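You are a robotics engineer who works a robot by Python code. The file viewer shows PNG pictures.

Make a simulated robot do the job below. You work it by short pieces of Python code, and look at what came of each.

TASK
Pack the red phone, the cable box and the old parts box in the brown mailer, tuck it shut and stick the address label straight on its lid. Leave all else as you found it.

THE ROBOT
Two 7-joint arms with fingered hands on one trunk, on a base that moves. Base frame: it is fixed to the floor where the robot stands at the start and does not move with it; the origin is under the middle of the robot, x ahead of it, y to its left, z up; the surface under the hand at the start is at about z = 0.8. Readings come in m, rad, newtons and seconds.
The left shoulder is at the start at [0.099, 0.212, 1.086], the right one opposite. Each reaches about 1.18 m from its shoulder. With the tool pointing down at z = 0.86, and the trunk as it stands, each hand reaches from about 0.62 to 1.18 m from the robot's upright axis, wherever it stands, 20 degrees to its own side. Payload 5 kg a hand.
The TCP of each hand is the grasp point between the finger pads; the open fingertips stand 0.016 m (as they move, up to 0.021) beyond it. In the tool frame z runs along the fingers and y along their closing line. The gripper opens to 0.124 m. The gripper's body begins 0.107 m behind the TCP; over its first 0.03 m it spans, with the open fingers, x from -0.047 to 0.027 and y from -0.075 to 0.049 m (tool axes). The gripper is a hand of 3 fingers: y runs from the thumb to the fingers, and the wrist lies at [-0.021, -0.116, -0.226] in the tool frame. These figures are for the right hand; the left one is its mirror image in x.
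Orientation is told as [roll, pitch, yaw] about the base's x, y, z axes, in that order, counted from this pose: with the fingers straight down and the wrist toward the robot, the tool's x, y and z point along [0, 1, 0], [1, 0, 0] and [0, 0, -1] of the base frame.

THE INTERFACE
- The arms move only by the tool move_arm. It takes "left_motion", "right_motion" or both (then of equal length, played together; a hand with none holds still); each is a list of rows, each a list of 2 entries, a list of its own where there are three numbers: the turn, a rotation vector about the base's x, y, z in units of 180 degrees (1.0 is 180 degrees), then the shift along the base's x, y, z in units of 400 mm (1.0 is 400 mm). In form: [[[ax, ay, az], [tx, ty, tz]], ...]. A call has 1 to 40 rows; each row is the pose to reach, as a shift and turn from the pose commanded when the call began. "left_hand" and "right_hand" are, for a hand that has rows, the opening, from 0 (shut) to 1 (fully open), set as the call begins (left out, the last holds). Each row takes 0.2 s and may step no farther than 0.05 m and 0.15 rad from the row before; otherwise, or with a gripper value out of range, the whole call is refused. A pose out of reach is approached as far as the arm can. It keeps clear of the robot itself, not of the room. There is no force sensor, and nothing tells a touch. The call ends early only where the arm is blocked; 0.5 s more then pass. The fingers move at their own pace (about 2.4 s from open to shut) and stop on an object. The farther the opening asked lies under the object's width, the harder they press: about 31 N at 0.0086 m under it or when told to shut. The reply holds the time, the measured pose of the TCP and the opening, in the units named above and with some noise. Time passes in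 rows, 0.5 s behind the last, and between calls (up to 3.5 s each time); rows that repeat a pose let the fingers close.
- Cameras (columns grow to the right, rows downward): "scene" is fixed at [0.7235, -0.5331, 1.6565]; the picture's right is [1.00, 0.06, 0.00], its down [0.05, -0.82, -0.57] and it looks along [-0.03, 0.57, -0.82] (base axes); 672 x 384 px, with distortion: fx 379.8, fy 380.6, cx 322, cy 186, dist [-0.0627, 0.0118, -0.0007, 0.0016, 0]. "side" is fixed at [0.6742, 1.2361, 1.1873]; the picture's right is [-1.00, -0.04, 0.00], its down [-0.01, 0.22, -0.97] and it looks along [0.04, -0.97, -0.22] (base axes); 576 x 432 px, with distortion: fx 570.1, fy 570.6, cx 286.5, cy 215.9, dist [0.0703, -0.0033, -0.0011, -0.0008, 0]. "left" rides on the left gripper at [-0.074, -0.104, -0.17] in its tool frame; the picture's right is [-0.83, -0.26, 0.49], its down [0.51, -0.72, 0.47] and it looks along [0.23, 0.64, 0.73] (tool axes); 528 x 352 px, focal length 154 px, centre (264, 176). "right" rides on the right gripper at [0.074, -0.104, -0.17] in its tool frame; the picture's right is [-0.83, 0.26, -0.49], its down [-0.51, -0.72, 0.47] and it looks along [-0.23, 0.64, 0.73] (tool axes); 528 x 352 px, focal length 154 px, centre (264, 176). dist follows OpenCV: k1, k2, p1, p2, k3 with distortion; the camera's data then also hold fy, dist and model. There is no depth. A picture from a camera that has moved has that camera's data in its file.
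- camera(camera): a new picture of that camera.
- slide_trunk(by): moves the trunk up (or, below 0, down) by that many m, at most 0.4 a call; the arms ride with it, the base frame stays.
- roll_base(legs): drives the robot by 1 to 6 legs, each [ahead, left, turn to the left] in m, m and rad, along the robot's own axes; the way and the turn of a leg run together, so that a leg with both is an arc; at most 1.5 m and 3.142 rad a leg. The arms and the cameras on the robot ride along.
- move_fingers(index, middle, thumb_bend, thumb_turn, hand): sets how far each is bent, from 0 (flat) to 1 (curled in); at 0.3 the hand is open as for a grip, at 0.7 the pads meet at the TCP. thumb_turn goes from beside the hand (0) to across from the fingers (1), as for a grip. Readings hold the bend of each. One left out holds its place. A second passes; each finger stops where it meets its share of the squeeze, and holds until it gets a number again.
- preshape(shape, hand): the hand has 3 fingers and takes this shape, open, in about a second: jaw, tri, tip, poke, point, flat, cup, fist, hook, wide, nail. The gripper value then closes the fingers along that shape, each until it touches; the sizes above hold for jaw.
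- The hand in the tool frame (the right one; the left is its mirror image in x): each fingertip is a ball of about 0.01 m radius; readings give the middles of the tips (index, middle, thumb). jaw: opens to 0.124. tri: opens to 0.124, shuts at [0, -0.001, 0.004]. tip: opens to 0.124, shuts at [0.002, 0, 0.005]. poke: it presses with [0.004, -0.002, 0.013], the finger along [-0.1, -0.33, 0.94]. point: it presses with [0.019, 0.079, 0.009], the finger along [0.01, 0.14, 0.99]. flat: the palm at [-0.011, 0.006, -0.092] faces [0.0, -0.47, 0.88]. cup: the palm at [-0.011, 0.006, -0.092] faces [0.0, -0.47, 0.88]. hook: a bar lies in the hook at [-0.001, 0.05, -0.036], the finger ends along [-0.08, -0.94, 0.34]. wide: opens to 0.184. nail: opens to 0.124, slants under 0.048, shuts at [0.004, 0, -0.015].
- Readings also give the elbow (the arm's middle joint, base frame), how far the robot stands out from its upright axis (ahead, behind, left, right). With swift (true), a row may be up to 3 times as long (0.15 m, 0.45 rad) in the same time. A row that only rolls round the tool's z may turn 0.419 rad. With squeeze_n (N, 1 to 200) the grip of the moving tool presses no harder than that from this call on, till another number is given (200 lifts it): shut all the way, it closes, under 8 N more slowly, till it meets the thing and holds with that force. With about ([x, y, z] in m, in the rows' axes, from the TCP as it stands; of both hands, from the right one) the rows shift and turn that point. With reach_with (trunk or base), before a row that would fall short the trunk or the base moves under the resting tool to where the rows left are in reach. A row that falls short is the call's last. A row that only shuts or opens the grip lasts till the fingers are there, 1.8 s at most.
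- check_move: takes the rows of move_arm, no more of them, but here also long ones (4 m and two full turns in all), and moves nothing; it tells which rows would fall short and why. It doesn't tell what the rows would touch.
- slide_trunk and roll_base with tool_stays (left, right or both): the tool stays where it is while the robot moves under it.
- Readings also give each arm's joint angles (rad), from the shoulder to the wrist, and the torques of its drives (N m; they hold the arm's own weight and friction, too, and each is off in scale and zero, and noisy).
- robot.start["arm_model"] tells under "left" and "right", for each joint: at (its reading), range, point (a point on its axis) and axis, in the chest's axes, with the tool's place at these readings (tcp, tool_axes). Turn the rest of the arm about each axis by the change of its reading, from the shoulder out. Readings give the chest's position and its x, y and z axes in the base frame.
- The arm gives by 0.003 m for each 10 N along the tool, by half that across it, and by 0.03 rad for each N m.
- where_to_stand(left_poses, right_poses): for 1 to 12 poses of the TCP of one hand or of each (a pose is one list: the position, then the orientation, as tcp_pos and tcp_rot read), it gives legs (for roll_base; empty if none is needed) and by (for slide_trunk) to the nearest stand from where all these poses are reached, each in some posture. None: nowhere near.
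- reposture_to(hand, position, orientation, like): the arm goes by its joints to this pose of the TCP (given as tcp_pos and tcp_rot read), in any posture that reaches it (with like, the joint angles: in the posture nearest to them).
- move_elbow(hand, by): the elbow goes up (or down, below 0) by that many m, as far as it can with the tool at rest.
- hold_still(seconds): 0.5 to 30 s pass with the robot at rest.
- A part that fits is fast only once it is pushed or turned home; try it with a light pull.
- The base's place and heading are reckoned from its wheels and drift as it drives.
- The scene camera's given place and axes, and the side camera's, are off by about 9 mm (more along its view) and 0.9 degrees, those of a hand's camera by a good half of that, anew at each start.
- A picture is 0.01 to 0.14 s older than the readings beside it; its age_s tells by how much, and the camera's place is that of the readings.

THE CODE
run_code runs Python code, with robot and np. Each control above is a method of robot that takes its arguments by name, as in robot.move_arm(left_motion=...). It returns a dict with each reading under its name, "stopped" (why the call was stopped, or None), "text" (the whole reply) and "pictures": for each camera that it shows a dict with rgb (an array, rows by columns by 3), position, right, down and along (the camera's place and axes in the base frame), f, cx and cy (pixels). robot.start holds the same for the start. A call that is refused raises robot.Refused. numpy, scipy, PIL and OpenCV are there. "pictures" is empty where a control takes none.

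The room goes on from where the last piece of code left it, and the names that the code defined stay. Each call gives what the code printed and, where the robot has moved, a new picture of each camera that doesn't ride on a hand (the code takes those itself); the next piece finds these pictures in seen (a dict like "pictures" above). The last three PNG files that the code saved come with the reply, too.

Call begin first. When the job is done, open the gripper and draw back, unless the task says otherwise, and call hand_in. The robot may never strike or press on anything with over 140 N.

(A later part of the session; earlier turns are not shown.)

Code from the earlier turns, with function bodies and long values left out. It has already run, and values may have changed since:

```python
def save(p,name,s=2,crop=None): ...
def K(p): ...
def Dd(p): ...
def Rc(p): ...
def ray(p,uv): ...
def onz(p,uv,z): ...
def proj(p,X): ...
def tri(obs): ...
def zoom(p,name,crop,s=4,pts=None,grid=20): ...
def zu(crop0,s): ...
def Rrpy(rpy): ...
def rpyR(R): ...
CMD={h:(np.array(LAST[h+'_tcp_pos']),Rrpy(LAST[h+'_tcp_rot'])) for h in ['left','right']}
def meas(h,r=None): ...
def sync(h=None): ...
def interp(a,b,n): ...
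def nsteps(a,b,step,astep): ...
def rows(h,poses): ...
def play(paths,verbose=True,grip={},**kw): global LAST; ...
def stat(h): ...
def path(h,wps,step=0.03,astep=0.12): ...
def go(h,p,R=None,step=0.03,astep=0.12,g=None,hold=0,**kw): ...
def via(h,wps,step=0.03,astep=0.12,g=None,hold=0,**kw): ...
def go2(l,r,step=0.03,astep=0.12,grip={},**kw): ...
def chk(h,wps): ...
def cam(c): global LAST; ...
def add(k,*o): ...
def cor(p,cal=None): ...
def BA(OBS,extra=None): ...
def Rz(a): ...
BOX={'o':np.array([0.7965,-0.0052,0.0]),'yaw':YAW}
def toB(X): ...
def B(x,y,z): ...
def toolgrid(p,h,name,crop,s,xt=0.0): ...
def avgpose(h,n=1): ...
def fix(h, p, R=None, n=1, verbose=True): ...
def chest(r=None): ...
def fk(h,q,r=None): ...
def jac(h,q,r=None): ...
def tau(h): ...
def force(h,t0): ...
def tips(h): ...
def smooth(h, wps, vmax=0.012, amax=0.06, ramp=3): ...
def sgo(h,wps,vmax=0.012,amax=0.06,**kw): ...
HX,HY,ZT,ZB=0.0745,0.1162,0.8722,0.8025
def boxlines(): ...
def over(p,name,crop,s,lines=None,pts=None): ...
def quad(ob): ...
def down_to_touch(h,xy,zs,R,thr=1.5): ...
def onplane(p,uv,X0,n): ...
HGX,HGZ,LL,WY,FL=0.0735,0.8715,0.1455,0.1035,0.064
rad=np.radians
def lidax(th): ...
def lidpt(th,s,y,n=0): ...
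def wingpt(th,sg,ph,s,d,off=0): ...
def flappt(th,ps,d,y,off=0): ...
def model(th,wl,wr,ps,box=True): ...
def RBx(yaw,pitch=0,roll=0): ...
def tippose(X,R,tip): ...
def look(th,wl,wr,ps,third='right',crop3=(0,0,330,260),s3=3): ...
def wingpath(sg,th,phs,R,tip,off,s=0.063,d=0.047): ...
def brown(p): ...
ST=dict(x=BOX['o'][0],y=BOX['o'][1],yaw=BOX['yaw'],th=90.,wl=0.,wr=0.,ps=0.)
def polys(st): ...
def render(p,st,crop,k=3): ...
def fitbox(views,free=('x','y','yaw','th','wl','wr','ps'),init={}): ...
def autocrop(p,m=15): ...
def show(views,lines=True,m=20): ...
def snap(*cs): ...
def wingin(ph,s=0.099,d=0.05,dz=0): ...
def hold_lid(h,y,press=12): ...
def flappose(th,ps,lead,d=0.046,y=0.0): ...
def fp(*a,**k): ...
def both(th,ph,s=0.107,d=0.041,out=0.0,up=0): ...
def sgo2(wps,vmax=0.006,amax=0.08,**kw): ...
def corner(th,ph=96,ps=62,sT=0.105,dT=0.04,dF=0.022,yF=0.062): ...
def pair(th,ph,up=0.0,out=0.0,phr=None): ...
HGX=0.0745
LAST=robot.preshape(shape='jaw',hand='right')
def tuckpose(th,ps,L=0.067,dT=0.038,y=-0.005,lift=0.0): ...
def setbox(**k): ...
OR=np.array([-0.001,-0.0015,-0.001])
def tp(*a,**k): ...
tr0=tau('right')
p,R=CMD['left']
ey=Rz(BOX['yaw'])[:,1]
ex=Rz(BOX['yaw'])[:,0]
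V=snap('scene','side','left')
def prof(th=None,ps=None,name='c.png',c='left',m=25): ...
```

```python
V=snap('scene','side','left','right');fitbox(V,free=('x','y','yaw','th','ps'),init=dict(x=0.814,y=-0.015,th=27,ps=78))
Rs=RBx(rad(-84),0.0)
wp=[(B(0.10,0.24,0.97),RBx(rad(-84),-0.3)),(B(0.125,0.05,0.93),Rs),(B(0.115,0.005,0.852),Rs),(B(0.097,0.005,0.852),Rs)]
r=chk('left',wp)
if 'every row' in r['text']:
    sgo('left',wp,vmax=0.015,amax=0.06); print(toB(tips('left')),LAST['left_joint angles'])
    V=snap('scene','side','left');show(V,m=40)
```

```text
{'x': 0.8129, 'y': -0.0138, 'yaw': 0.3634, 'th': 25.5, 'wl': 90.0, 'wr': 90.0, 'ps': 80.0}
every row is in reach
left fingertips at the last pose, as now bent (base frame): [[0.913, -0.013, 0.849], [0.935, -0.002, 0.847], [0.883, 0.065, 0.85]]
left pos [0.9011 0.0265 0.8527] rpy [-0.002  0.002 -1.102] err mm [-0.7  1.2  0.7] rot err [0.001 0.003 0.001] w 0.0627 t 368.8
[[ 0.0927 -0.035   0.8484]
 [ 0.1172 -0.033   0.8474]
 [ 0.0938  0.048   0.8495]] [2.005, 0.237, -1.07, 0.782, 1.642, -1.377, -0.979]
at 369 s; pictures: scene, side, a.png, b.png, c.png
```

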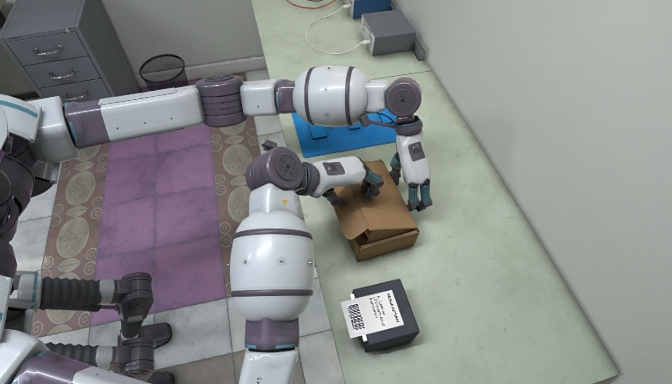

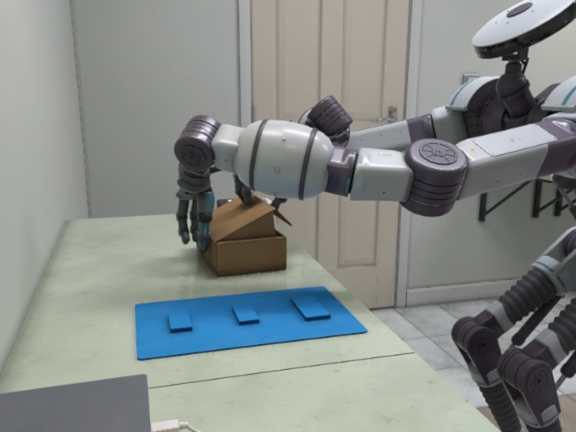

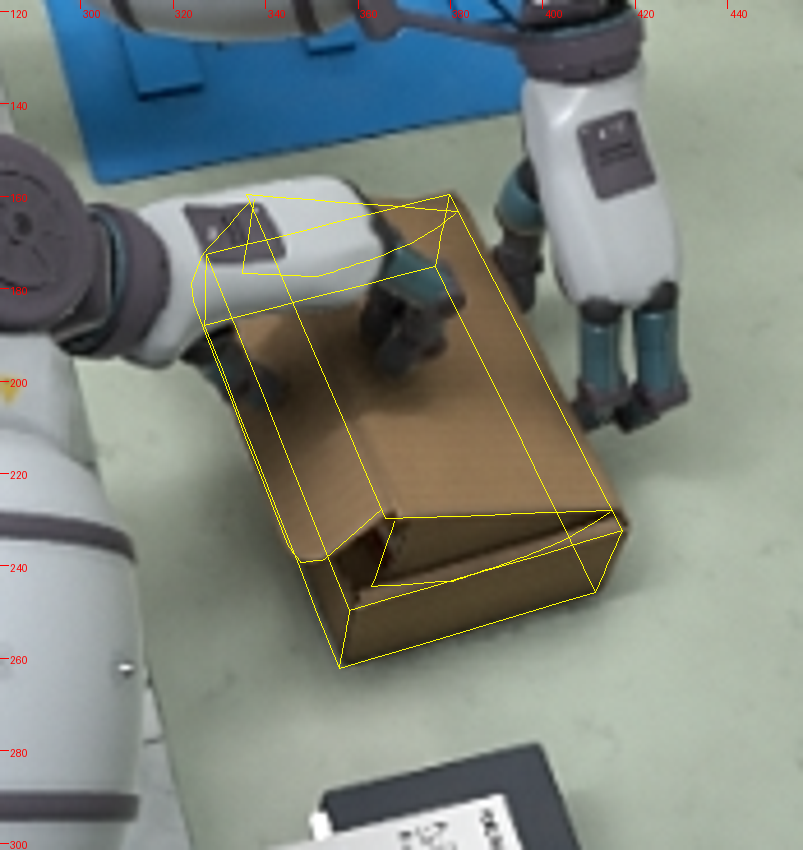

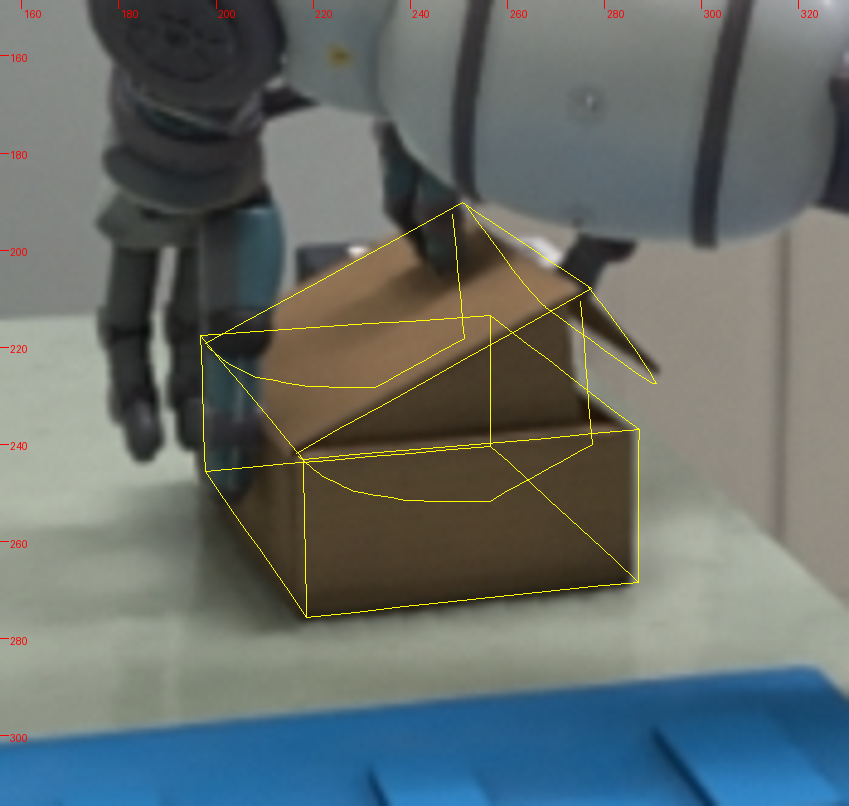

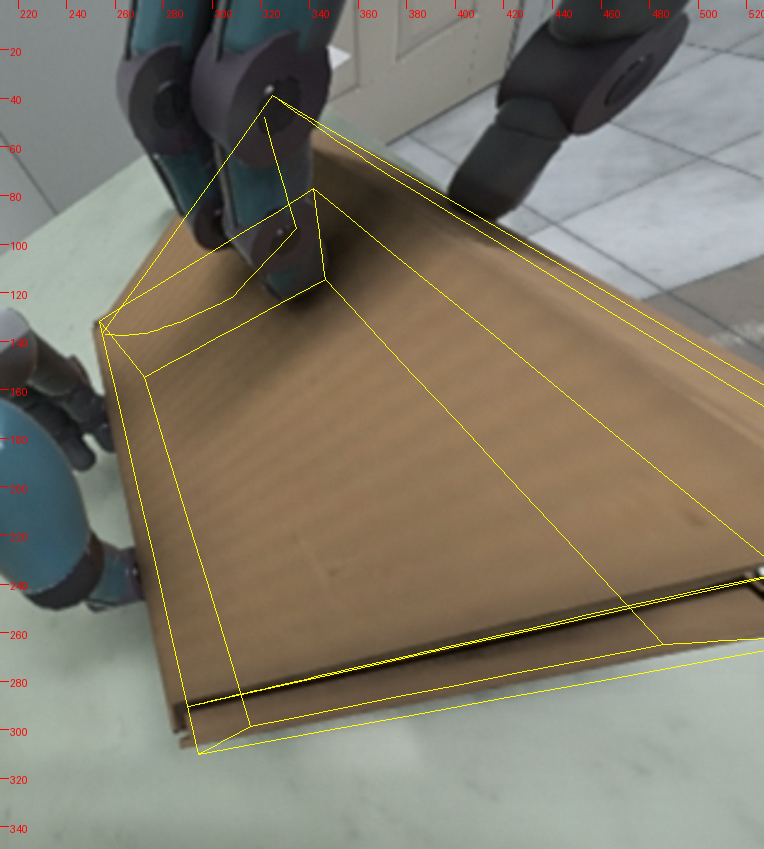

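```python
ex=Rz(BOX['yaw'])[:,0]; tl0=tau('left')
go('left',CMD['left'][0]-ex*0.012,step=0.002); print(force('left',tl0)@Rz(BOX['yaw']),force('right',tr0)@Rz(BOX['yaw']))
def sideview(name='b.png',pts=None):
    p=snap('side')[0]; zoom(p,name,(200,180,310,280),9,pts=pts,grid=10); return p
p=sideview()
V=snap('scene','right');zoom(V[1],'c.png',(130,130,350,310),4);zoom(V[0],'a.png',(310,150,430,275),7)
```

```text
left pos [0.89   0.023  0.8526] rpy [-0.004  0.001 -1.1  ] err mm [-0.6  2.   0.6] rot err [-0.001  0.004  0.003] w 0.0628 t 370.4
[2.8611 0.5442 1.5897] [-4.4703 -0.4706  1.3087]
at 370 s; pictures: scene, side, b.png, c.png, a.png
```

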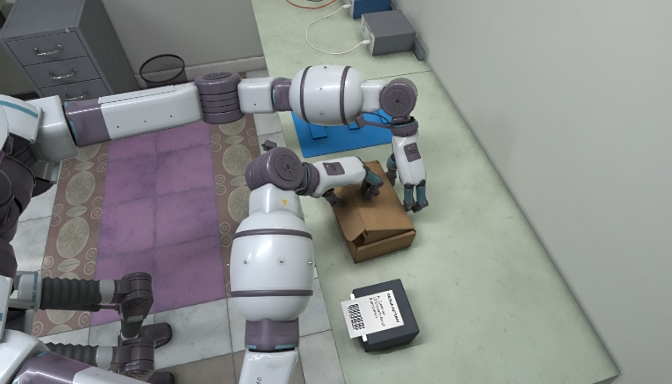

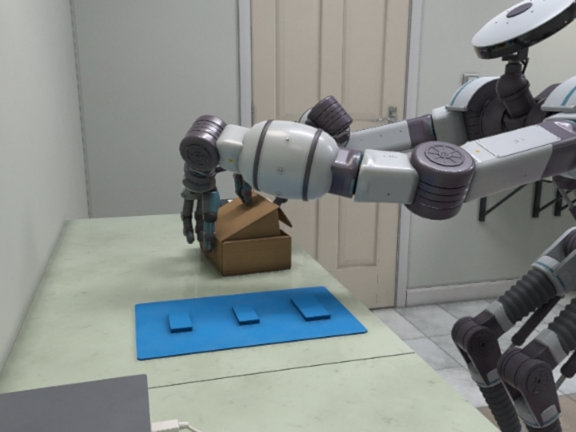

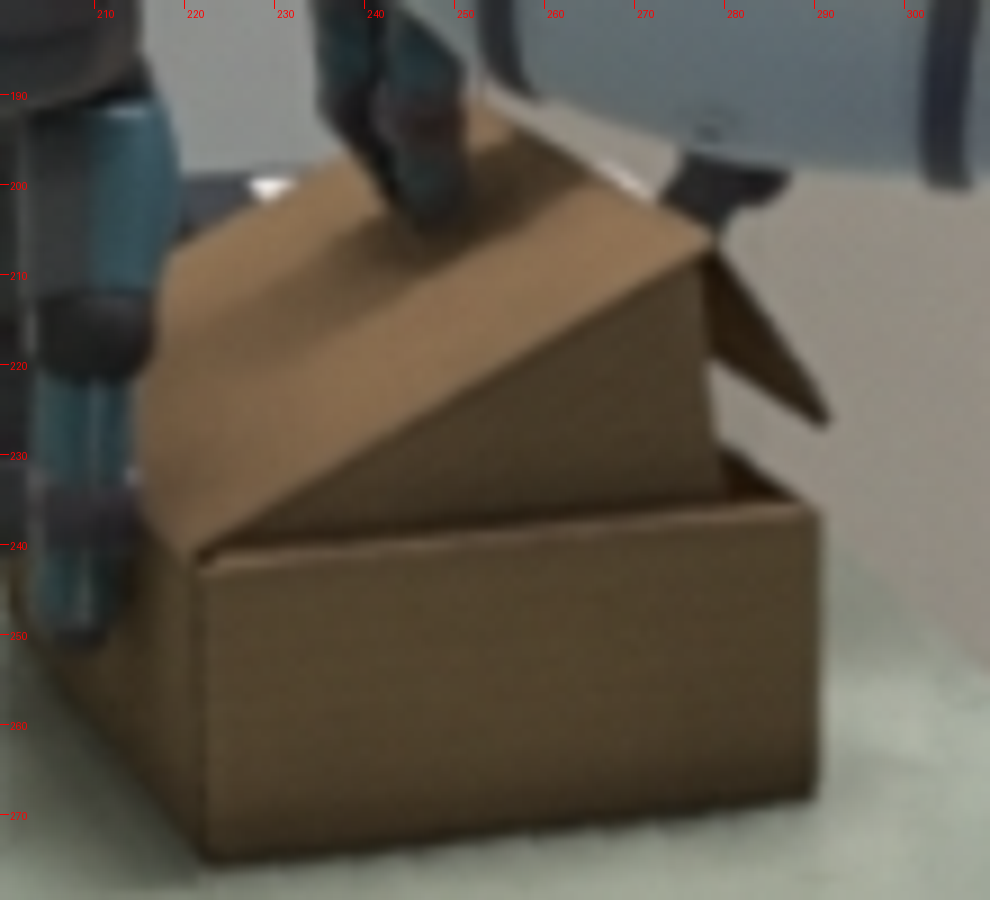

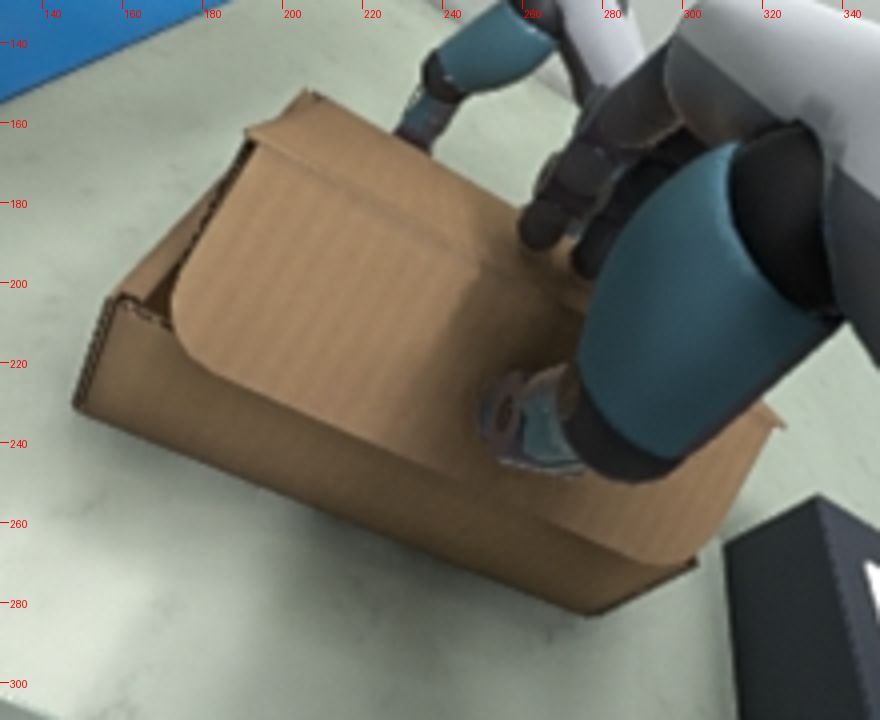

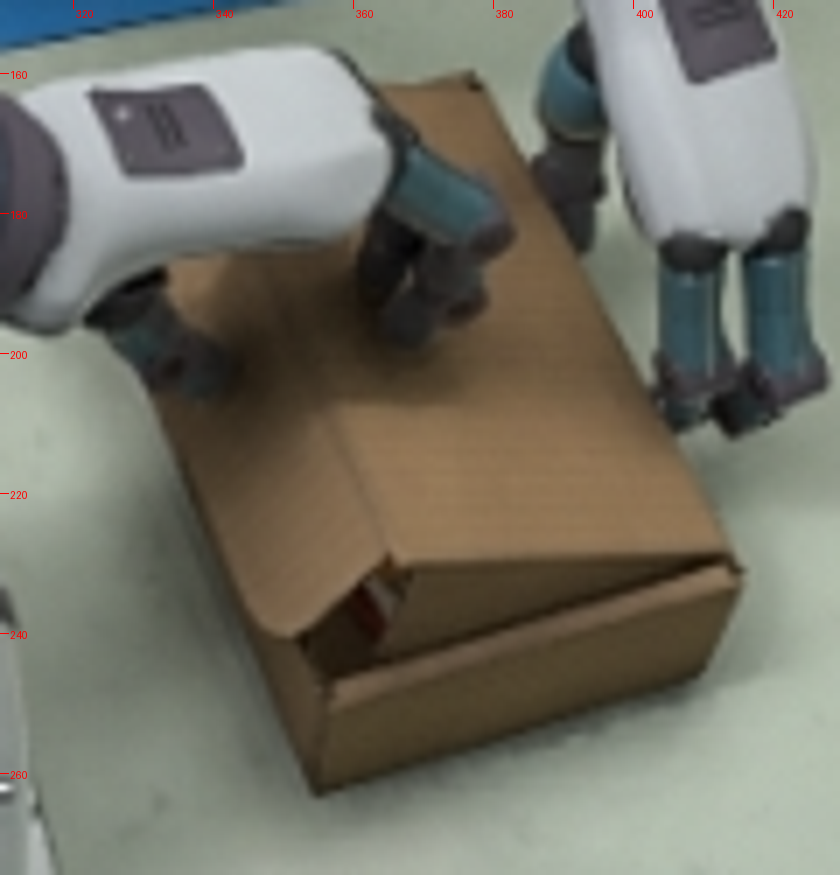

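```python
sv=zu((200,180),9)
def sideB(p,xy,y): return toB(onplane(p,sv(*xy),B(0,y,0),Rz(BOX['yaw'])[:,1]))
fitbox([p]+V,free=('x','y','yaw','th','ps'),init=dict(x=0.807,y=-0.017,th=28,ps=85))
for n,xy,y in [('FLT',(820,512),HY),('BLT',(203,570),HY),('FLB',(816,798),HY),('BLB',(205,865),HY),('crease',(716,243),0.105),('tip',(828,427),0.087),('hinge',(195,553),0.105),('far edge',(712,358),0.0)]: print(n,sideB(p,xy,y))
print(toB(tips('right')))
L=model(ST['th'],90,90,ST['ps']); over(p,'b.png',(200,180,310,280),9,lines=L); over(V[1],'c.png',(130,130,350,310),4,lines=L)
```

```text
{'x': 0.8069, 'y': -0.0162, 'yaw': 0.3797, 'th': 25.6, 'wl': 90.0, 'wr': 90.0, 'ps': 84.9}
FLT [-0.0745  0.1162  0.8726]
BLT [0.0747 0.1162 0.8723]
FLB [-0.0741  0.1162  0.8017]
BLB [0.0756 0.1162 0.8022]
crease [-0.0522  0.105   0.9369]
tip [-0.0874  0.087   0.8851]
hinge [0.0738 0.105  0.8732]
far edge [-0.0882 -0.      0.8822]
[[-0.0155  0.0035  0.9331]
 [-0.0157 -0.0211  0.9332]
 [-0.081  -0.0042  0.915 ]]
at 370 s; pictures: b.png, c.png
```

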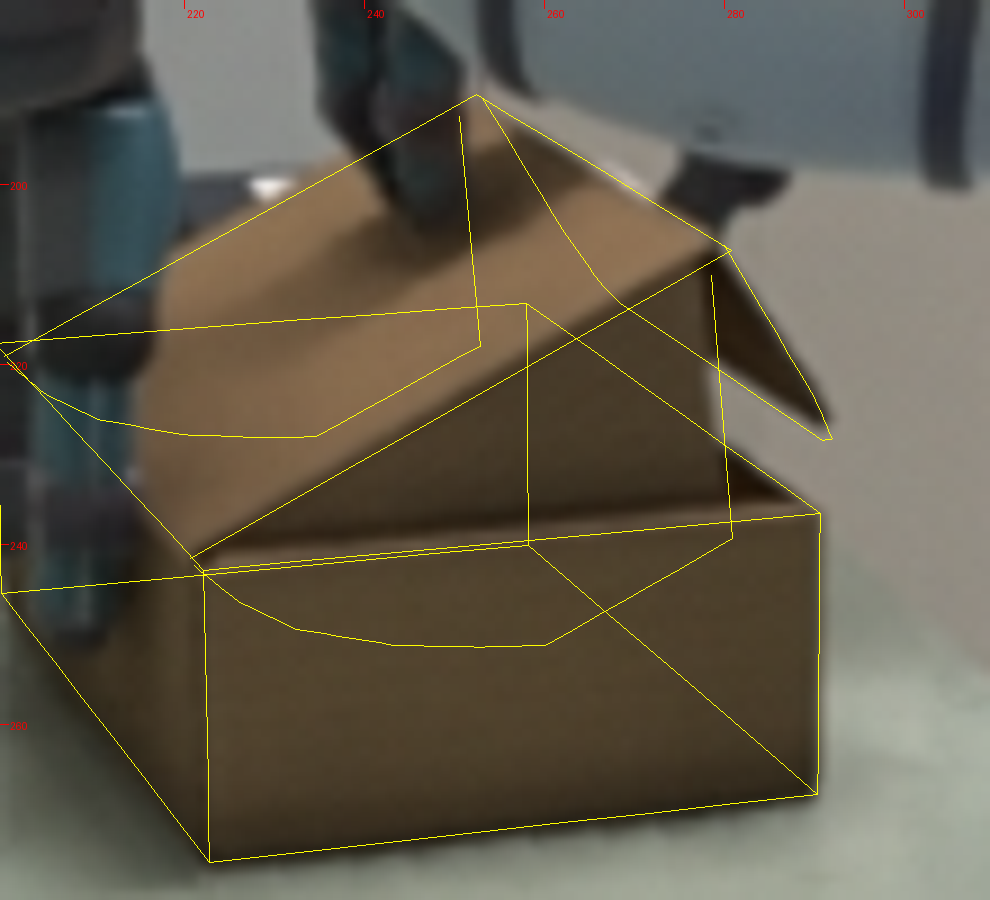

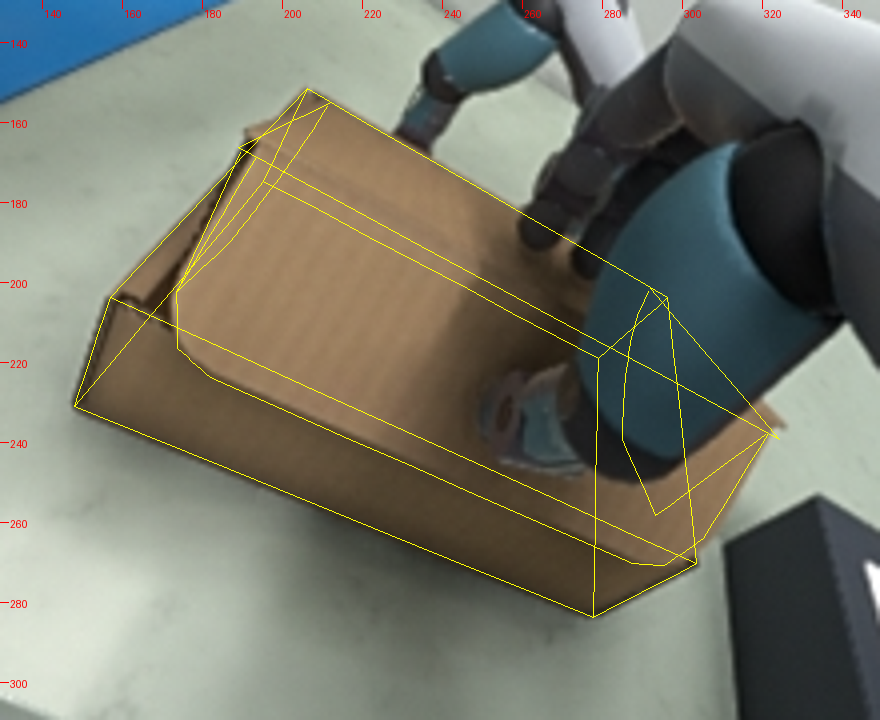

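```python
LL,HGZ,HGX,FL=0.1415,0.873,0.0738,0.0645
def tuckpose(th,ps,L=0.068,dT=0.035,y=-0.005,lift=0.0):
    T=flappt(th,ps,dT,y,0.0118)
    e,m=lidax(th); h0=np.array([HGX,y,HGZ]); nT=(T-h0)@m; sT=(T-h0)@e
    dn=nT+0.013; ds=np.sqrt(L*L-dn*dn); F=h0+e*(sT-ds)-m*0.013
    v=(F-T)/L; pitch=-np.arctan2(v[2],v[0]); R=RBx(0,pitch)
    return B(*T)-R@np.array([0,-L/2,0.0035])+[0,0,lift],R,sT-ds,np.degrees(pitch)
p0=tuckpose(26.9,83.6); print(toB(p0[0]),p0[2:],toB(meas('right')[0]),toB(CMD['right'][0]))
OR=CMD['right'][0]-meas('right')[0]; print(OR)
sgo('right',[tp(28,88),tp(29,94),tp(29,100),tp(28.5,104)],vmax=0.002,amax=0.03); print(force('right',tr0)@Rz(BOX['yaw']),toB(tips('right')))
ST['th']=28.5;ST['ps']=104
p=snap('side')[0];L=model(ST['th'],90,90,ST['ps']);sideview(); over(snap('right')[0],'c.png',(130,130,350,310),4,lines=[]);over(p,'a.png',(200,180,310,280),9,lines=L)
```

```text
[-0.0498 -0.005   0.9271] (np.float64(0.10748051452604351), np.float64(-16.204531990905526)) [-0.0481 -0.0051  0.9287] [-0.0477 -0.0065  0.9292]
[ 0.0009 -0.0011  0.0005]
right pos [ 0.7732 -0.0364  0.9238] rpy [ 0.003 -0.317  0.376] err mm [ 0.4  0.2 -0.5] rot err [-0.     0.008 -0.003] w 0.0476 t 372.8
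[-5.4867 -0.4939  1.8973] [[-0.0063  0.0023  0.9289]
 [-0.0065 -0.0223  0.9289]
 [-0.0698 -0.0061  0.9103]]
at 373 s; pictures: scene, side, b.png, c.png, a.png
```

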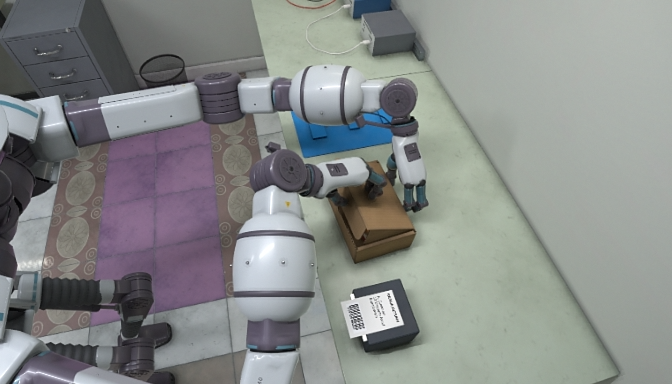

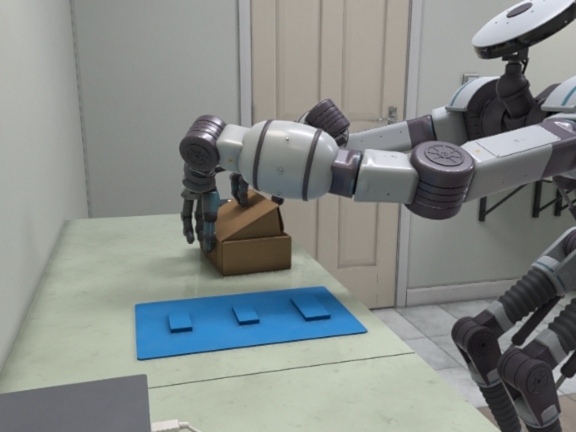

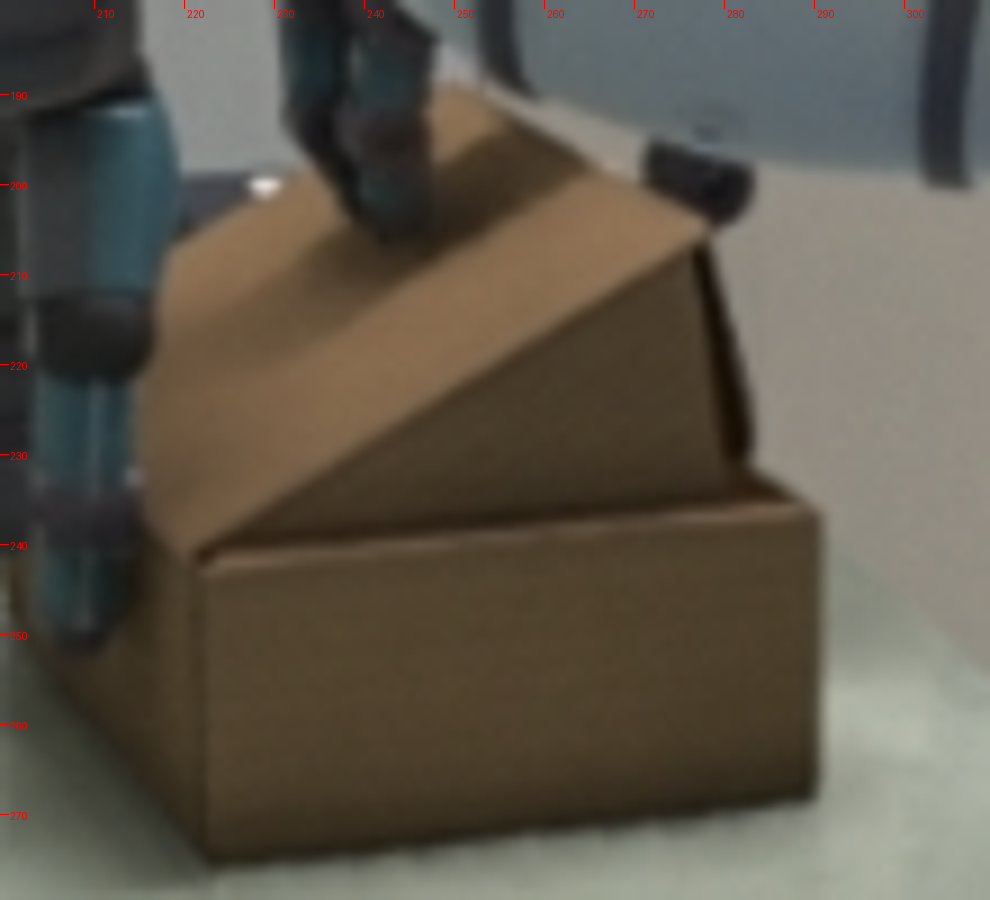

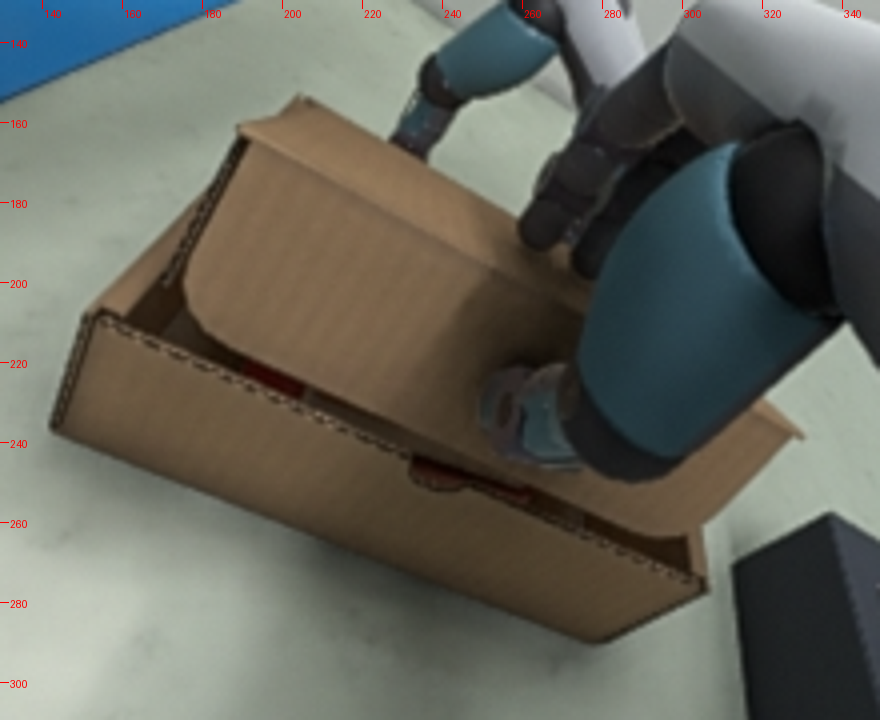

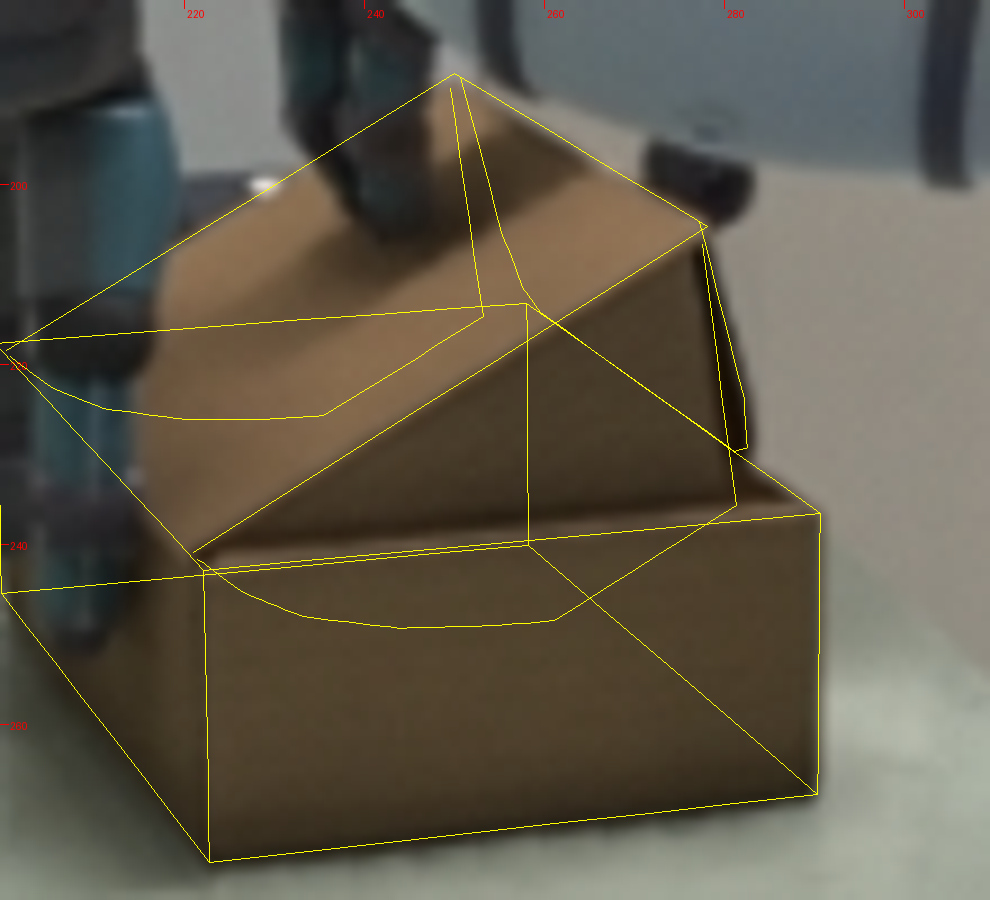

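```python
sgo('right',[tp(25,104),tp(22,103),tp(19.5,101.5)],vmax=0.002,amax=0.03); print(force('right',tr0)@Rz(BOX['yaw']),toB(tips('right')))
sideview(); over(snap('right')[0],'c.png',(130,130,350,310),4,lines=[])
```

```text
right pos [ 0.7658 -0.0402  0.9058] rpy [ 0.001 -0.469  0.377] err mm [ 0.3 -0.6 -0.7] rot err [-0.003  0.009 -0.002] w 0.045 t 375.9
[-2.0183  0.4559  1.7156] [[-0.0157  0.0016  0.9157]
 [-0.0159 -0.023   0.9157]
 [-0.0764 -0.007   0.8862]]
at 376 s; pictures: scene, side, b.png, c.png
```

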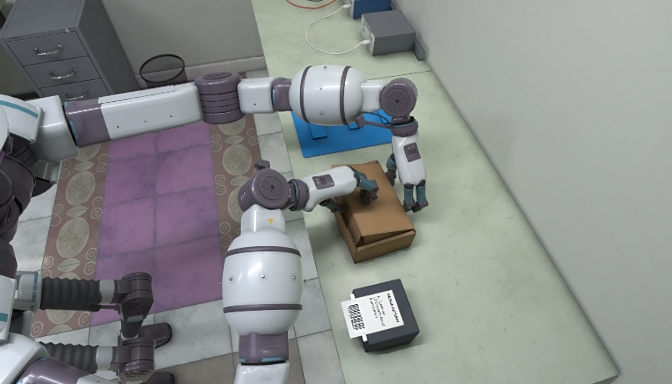

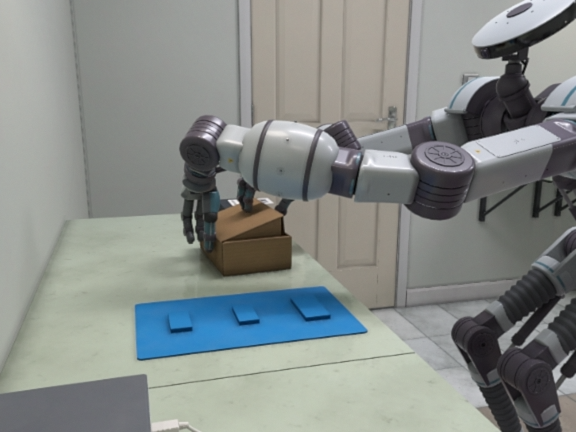

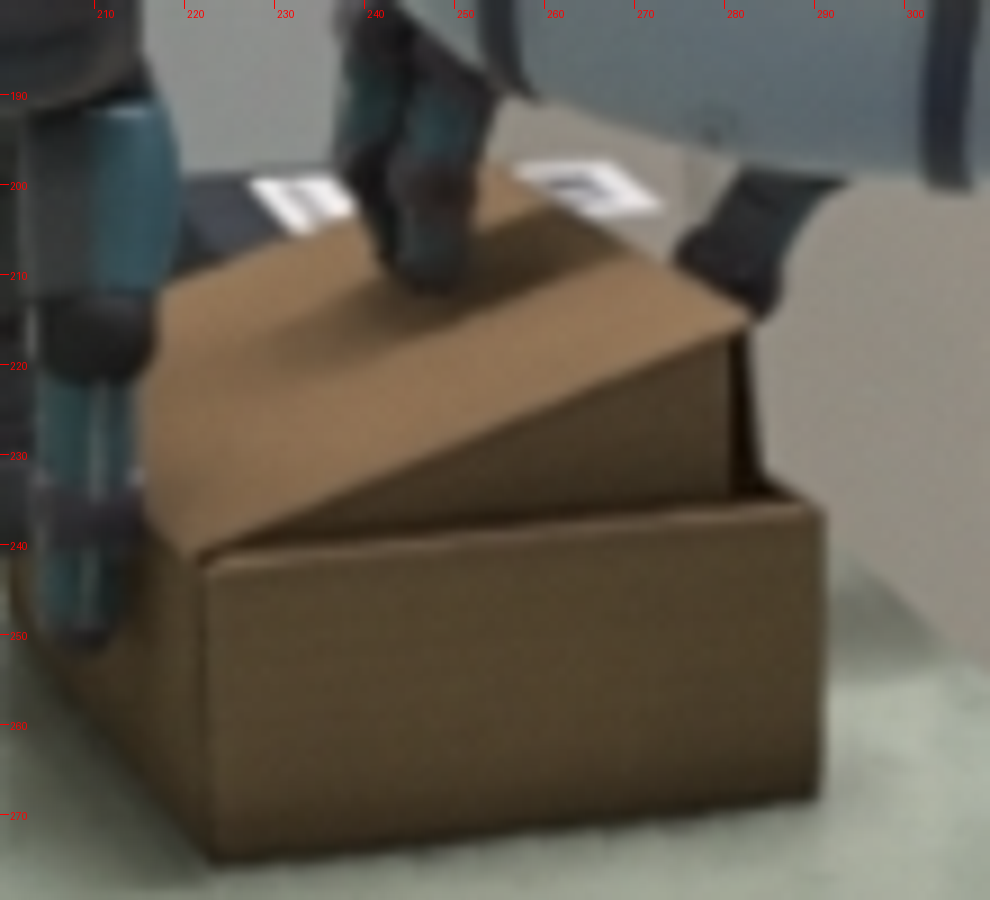

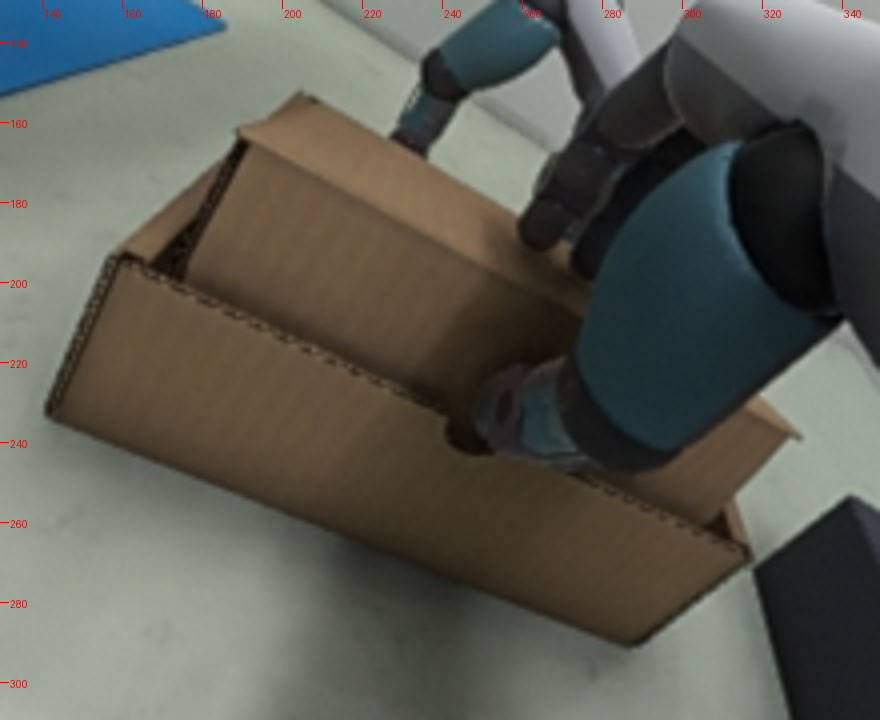

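```python
LAST=robot.move_fingers(thumb_bend=0.3,hand='right'); print(toB(tips('right')),LAST['right_fingertips'])
Rt=CMD['right'][1]; FT=np.mean(LAST['right_fingertips'][:2],0)
def presspose(th,s=0.1,y=-0.008,n=0.013): return B(*lidpt(th,s,y,-n))-Rt@FT+OR,Rt
print(toB(presspose(19)[0]),toB(CMD['right'][0]))
tr0=tau('right')
for t in (16,12,8,5,3,1.5,0,-1):
    go('right',*presspose(t,s=0.1+0.012*(19-t)/19),step=0.003,verbose=False); F=force('right',tr0); print(t,F@Rz(BOX['yaw']),toB(tips('right')[0]))
    if F[2]>10: break
sideview(); over(snap('right')[0],'c.png',(120,130,350,310),4,lines=[])
```

```text
[[-0.0139  0.002   0.9138]
 [-0.0142 -0.0226  0.9138]
 [-0.1075 -0.013   0.8701]] [[0.0087, 0.0324, 0.0053], [-0.0159, 0.0323, 0.0052], [-0.0067, -0.0707, 0.0017]]
[-0.0472 -0.0058  0.9082] [-0.0471 -0.0064  0.9065]
16 [-0.4222 -0.1778  1.9067] [-0.0184  0.0024  0.9125]
12 [ 1.3153 -0.3042  3.1523] [-0.022   0.0032  0.9092]
8 [2.0359 0.0411 2.1275] [-0.0259  0.0034  0.902 ]
5 [1.131  0.1313 1.7791] [-0.0316  0.0022  0.896 ]
3 [1.9874 0.6596 1.6282] [-0.0332  0.0032  0.8926]
1.5 [0.908  0.5232 2.0904] [-0.0349  0.0027  0.8903]
0 [1.2897 0.1465 2.0699] [-0.0366  0.0025  0.8862]
-1 [1.1731 0.8666 2.0224] [-0.0376  0.0026  0.8845]
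at 384 s; pictures: scene, side, b.png, c.png
```

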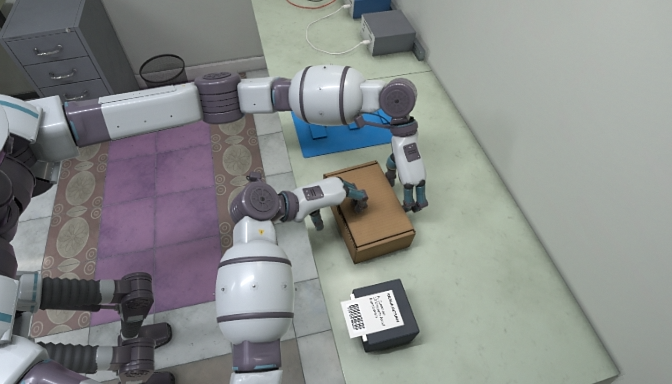

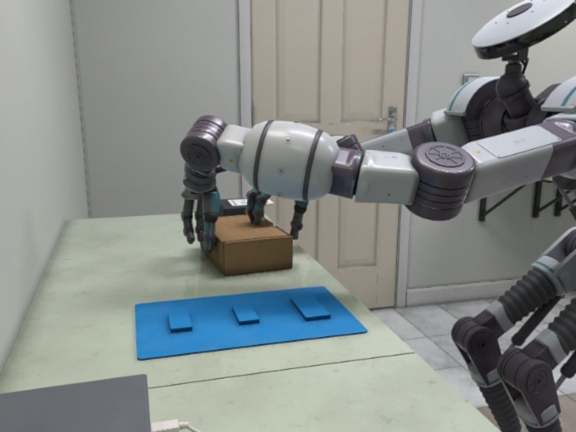

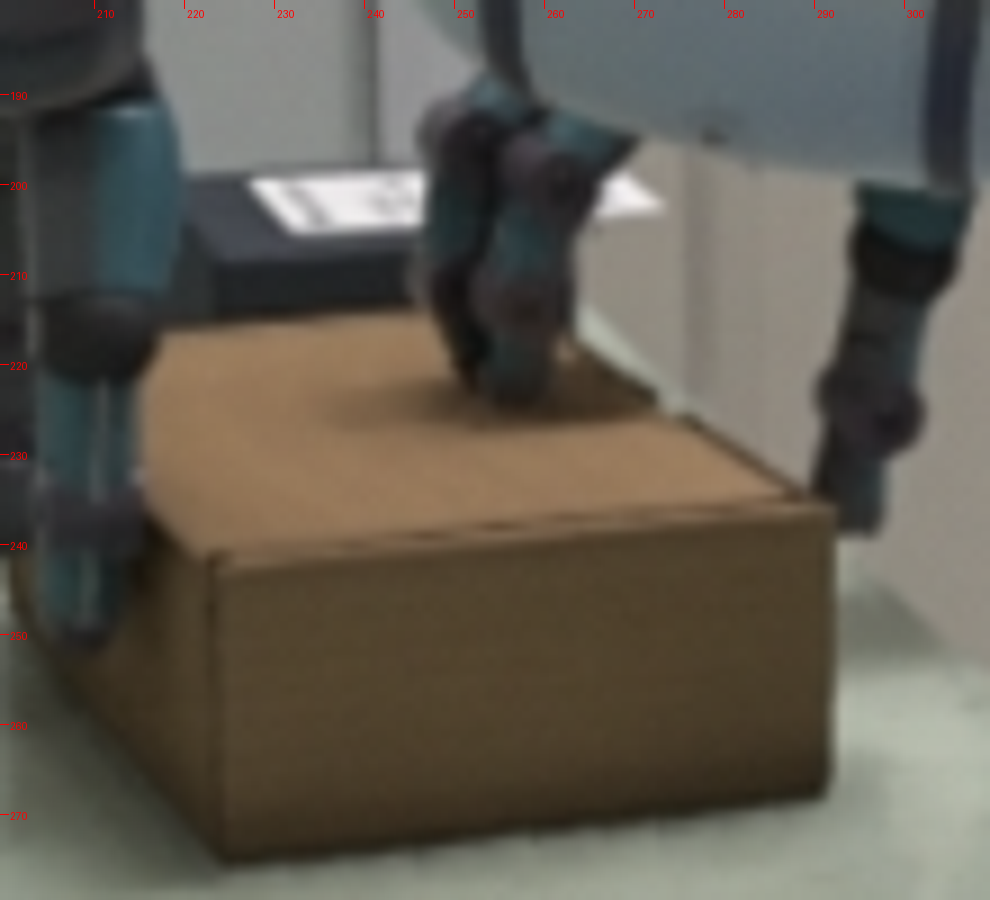

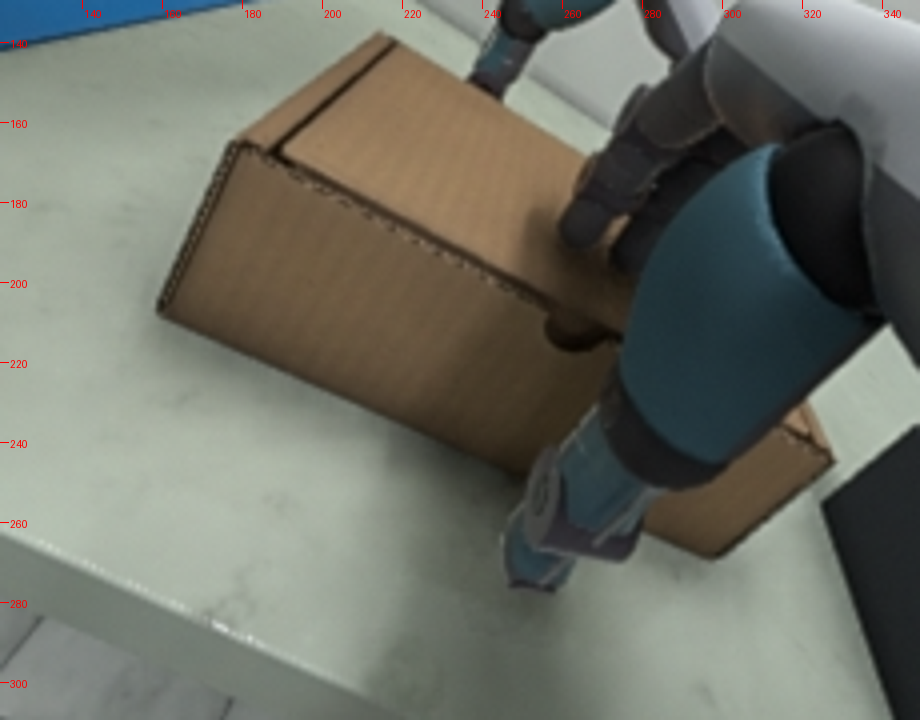

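```python
for t in (-1.7,-2.4):
    go('right',*presspose(t,s=0.113),step=0.003,verbose=False); F=force('right',tr0); print(t,F@Rz(BOX['yaw']),toB(tips('right')[0]))
    if F[2]>5: break
sideview('a.png')
p,R=CMD['right']
sgo('right',[(p+[0,0,0.02],R)],vmax=0.003)
sgo('right',[(p+[0,0,0.09],R)],vmax=0.015)
p,R=CMD['left']; ex=Rz(BOX['yaw'])[:,0]
sgo('left',[(p+ex*0.015,R),(p+ex*0.02+[0,0,0.08],R),(B(0.05,0.24,0.97),RBx(rad(-70),-0.4))],vmax=0.015)
LAST=robot.hold_still(seconds=3)
sideview(); V=snap('scene','side','left','right'); fitbox(V,free=('x','y','yaw','th'),init=dict(th=1,ps=90,x=0.804,y=-0.018));cr,s_=autocrop(V[2],20);over(V[2],'c.png',cr,s_,lines=[])
```

```text
-1.7 [1.1265 0.2414 2.3509] [-0.0383  0.0019  0.8831]
-2.4 [1.3564 0.3387 2.2518] [-0.0378  0.0025  0.883 ]
right pos [ 0.7451 -0.0476  0.8911] rpy [ 0.002 -0.475  0.377] err mm [ 1.4  0.  -0.5] rot err [ 0.     0.004 -0.002] w 0.0912 t 386.8
right pos [ 0.7447 -0.0463  0.9593] rpy [ 0.002 -0.473  0.377] err mm [ 1.   1.3 -2.3] rot err [-0.     0.005 -0.002] w 0.0912 t 388.8
left pos [0.7658 0.2259 0.9684] rpy [-0.001 -0.397 -0.842] err mm [ 1.4  0.7 -1.6] rot err [ 0.002  0.003 -0.   ] w 0.0624 t 394.8
{'x': 0.8047, 'y': -0.0165, 'yaw': 0.3866, 'th': 1.9, 'wl': 90.0, 'wr': 90.0, 'ps': 90.0}
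at 398 s; pictures: scene, side, a.png, b.png, c.png
```

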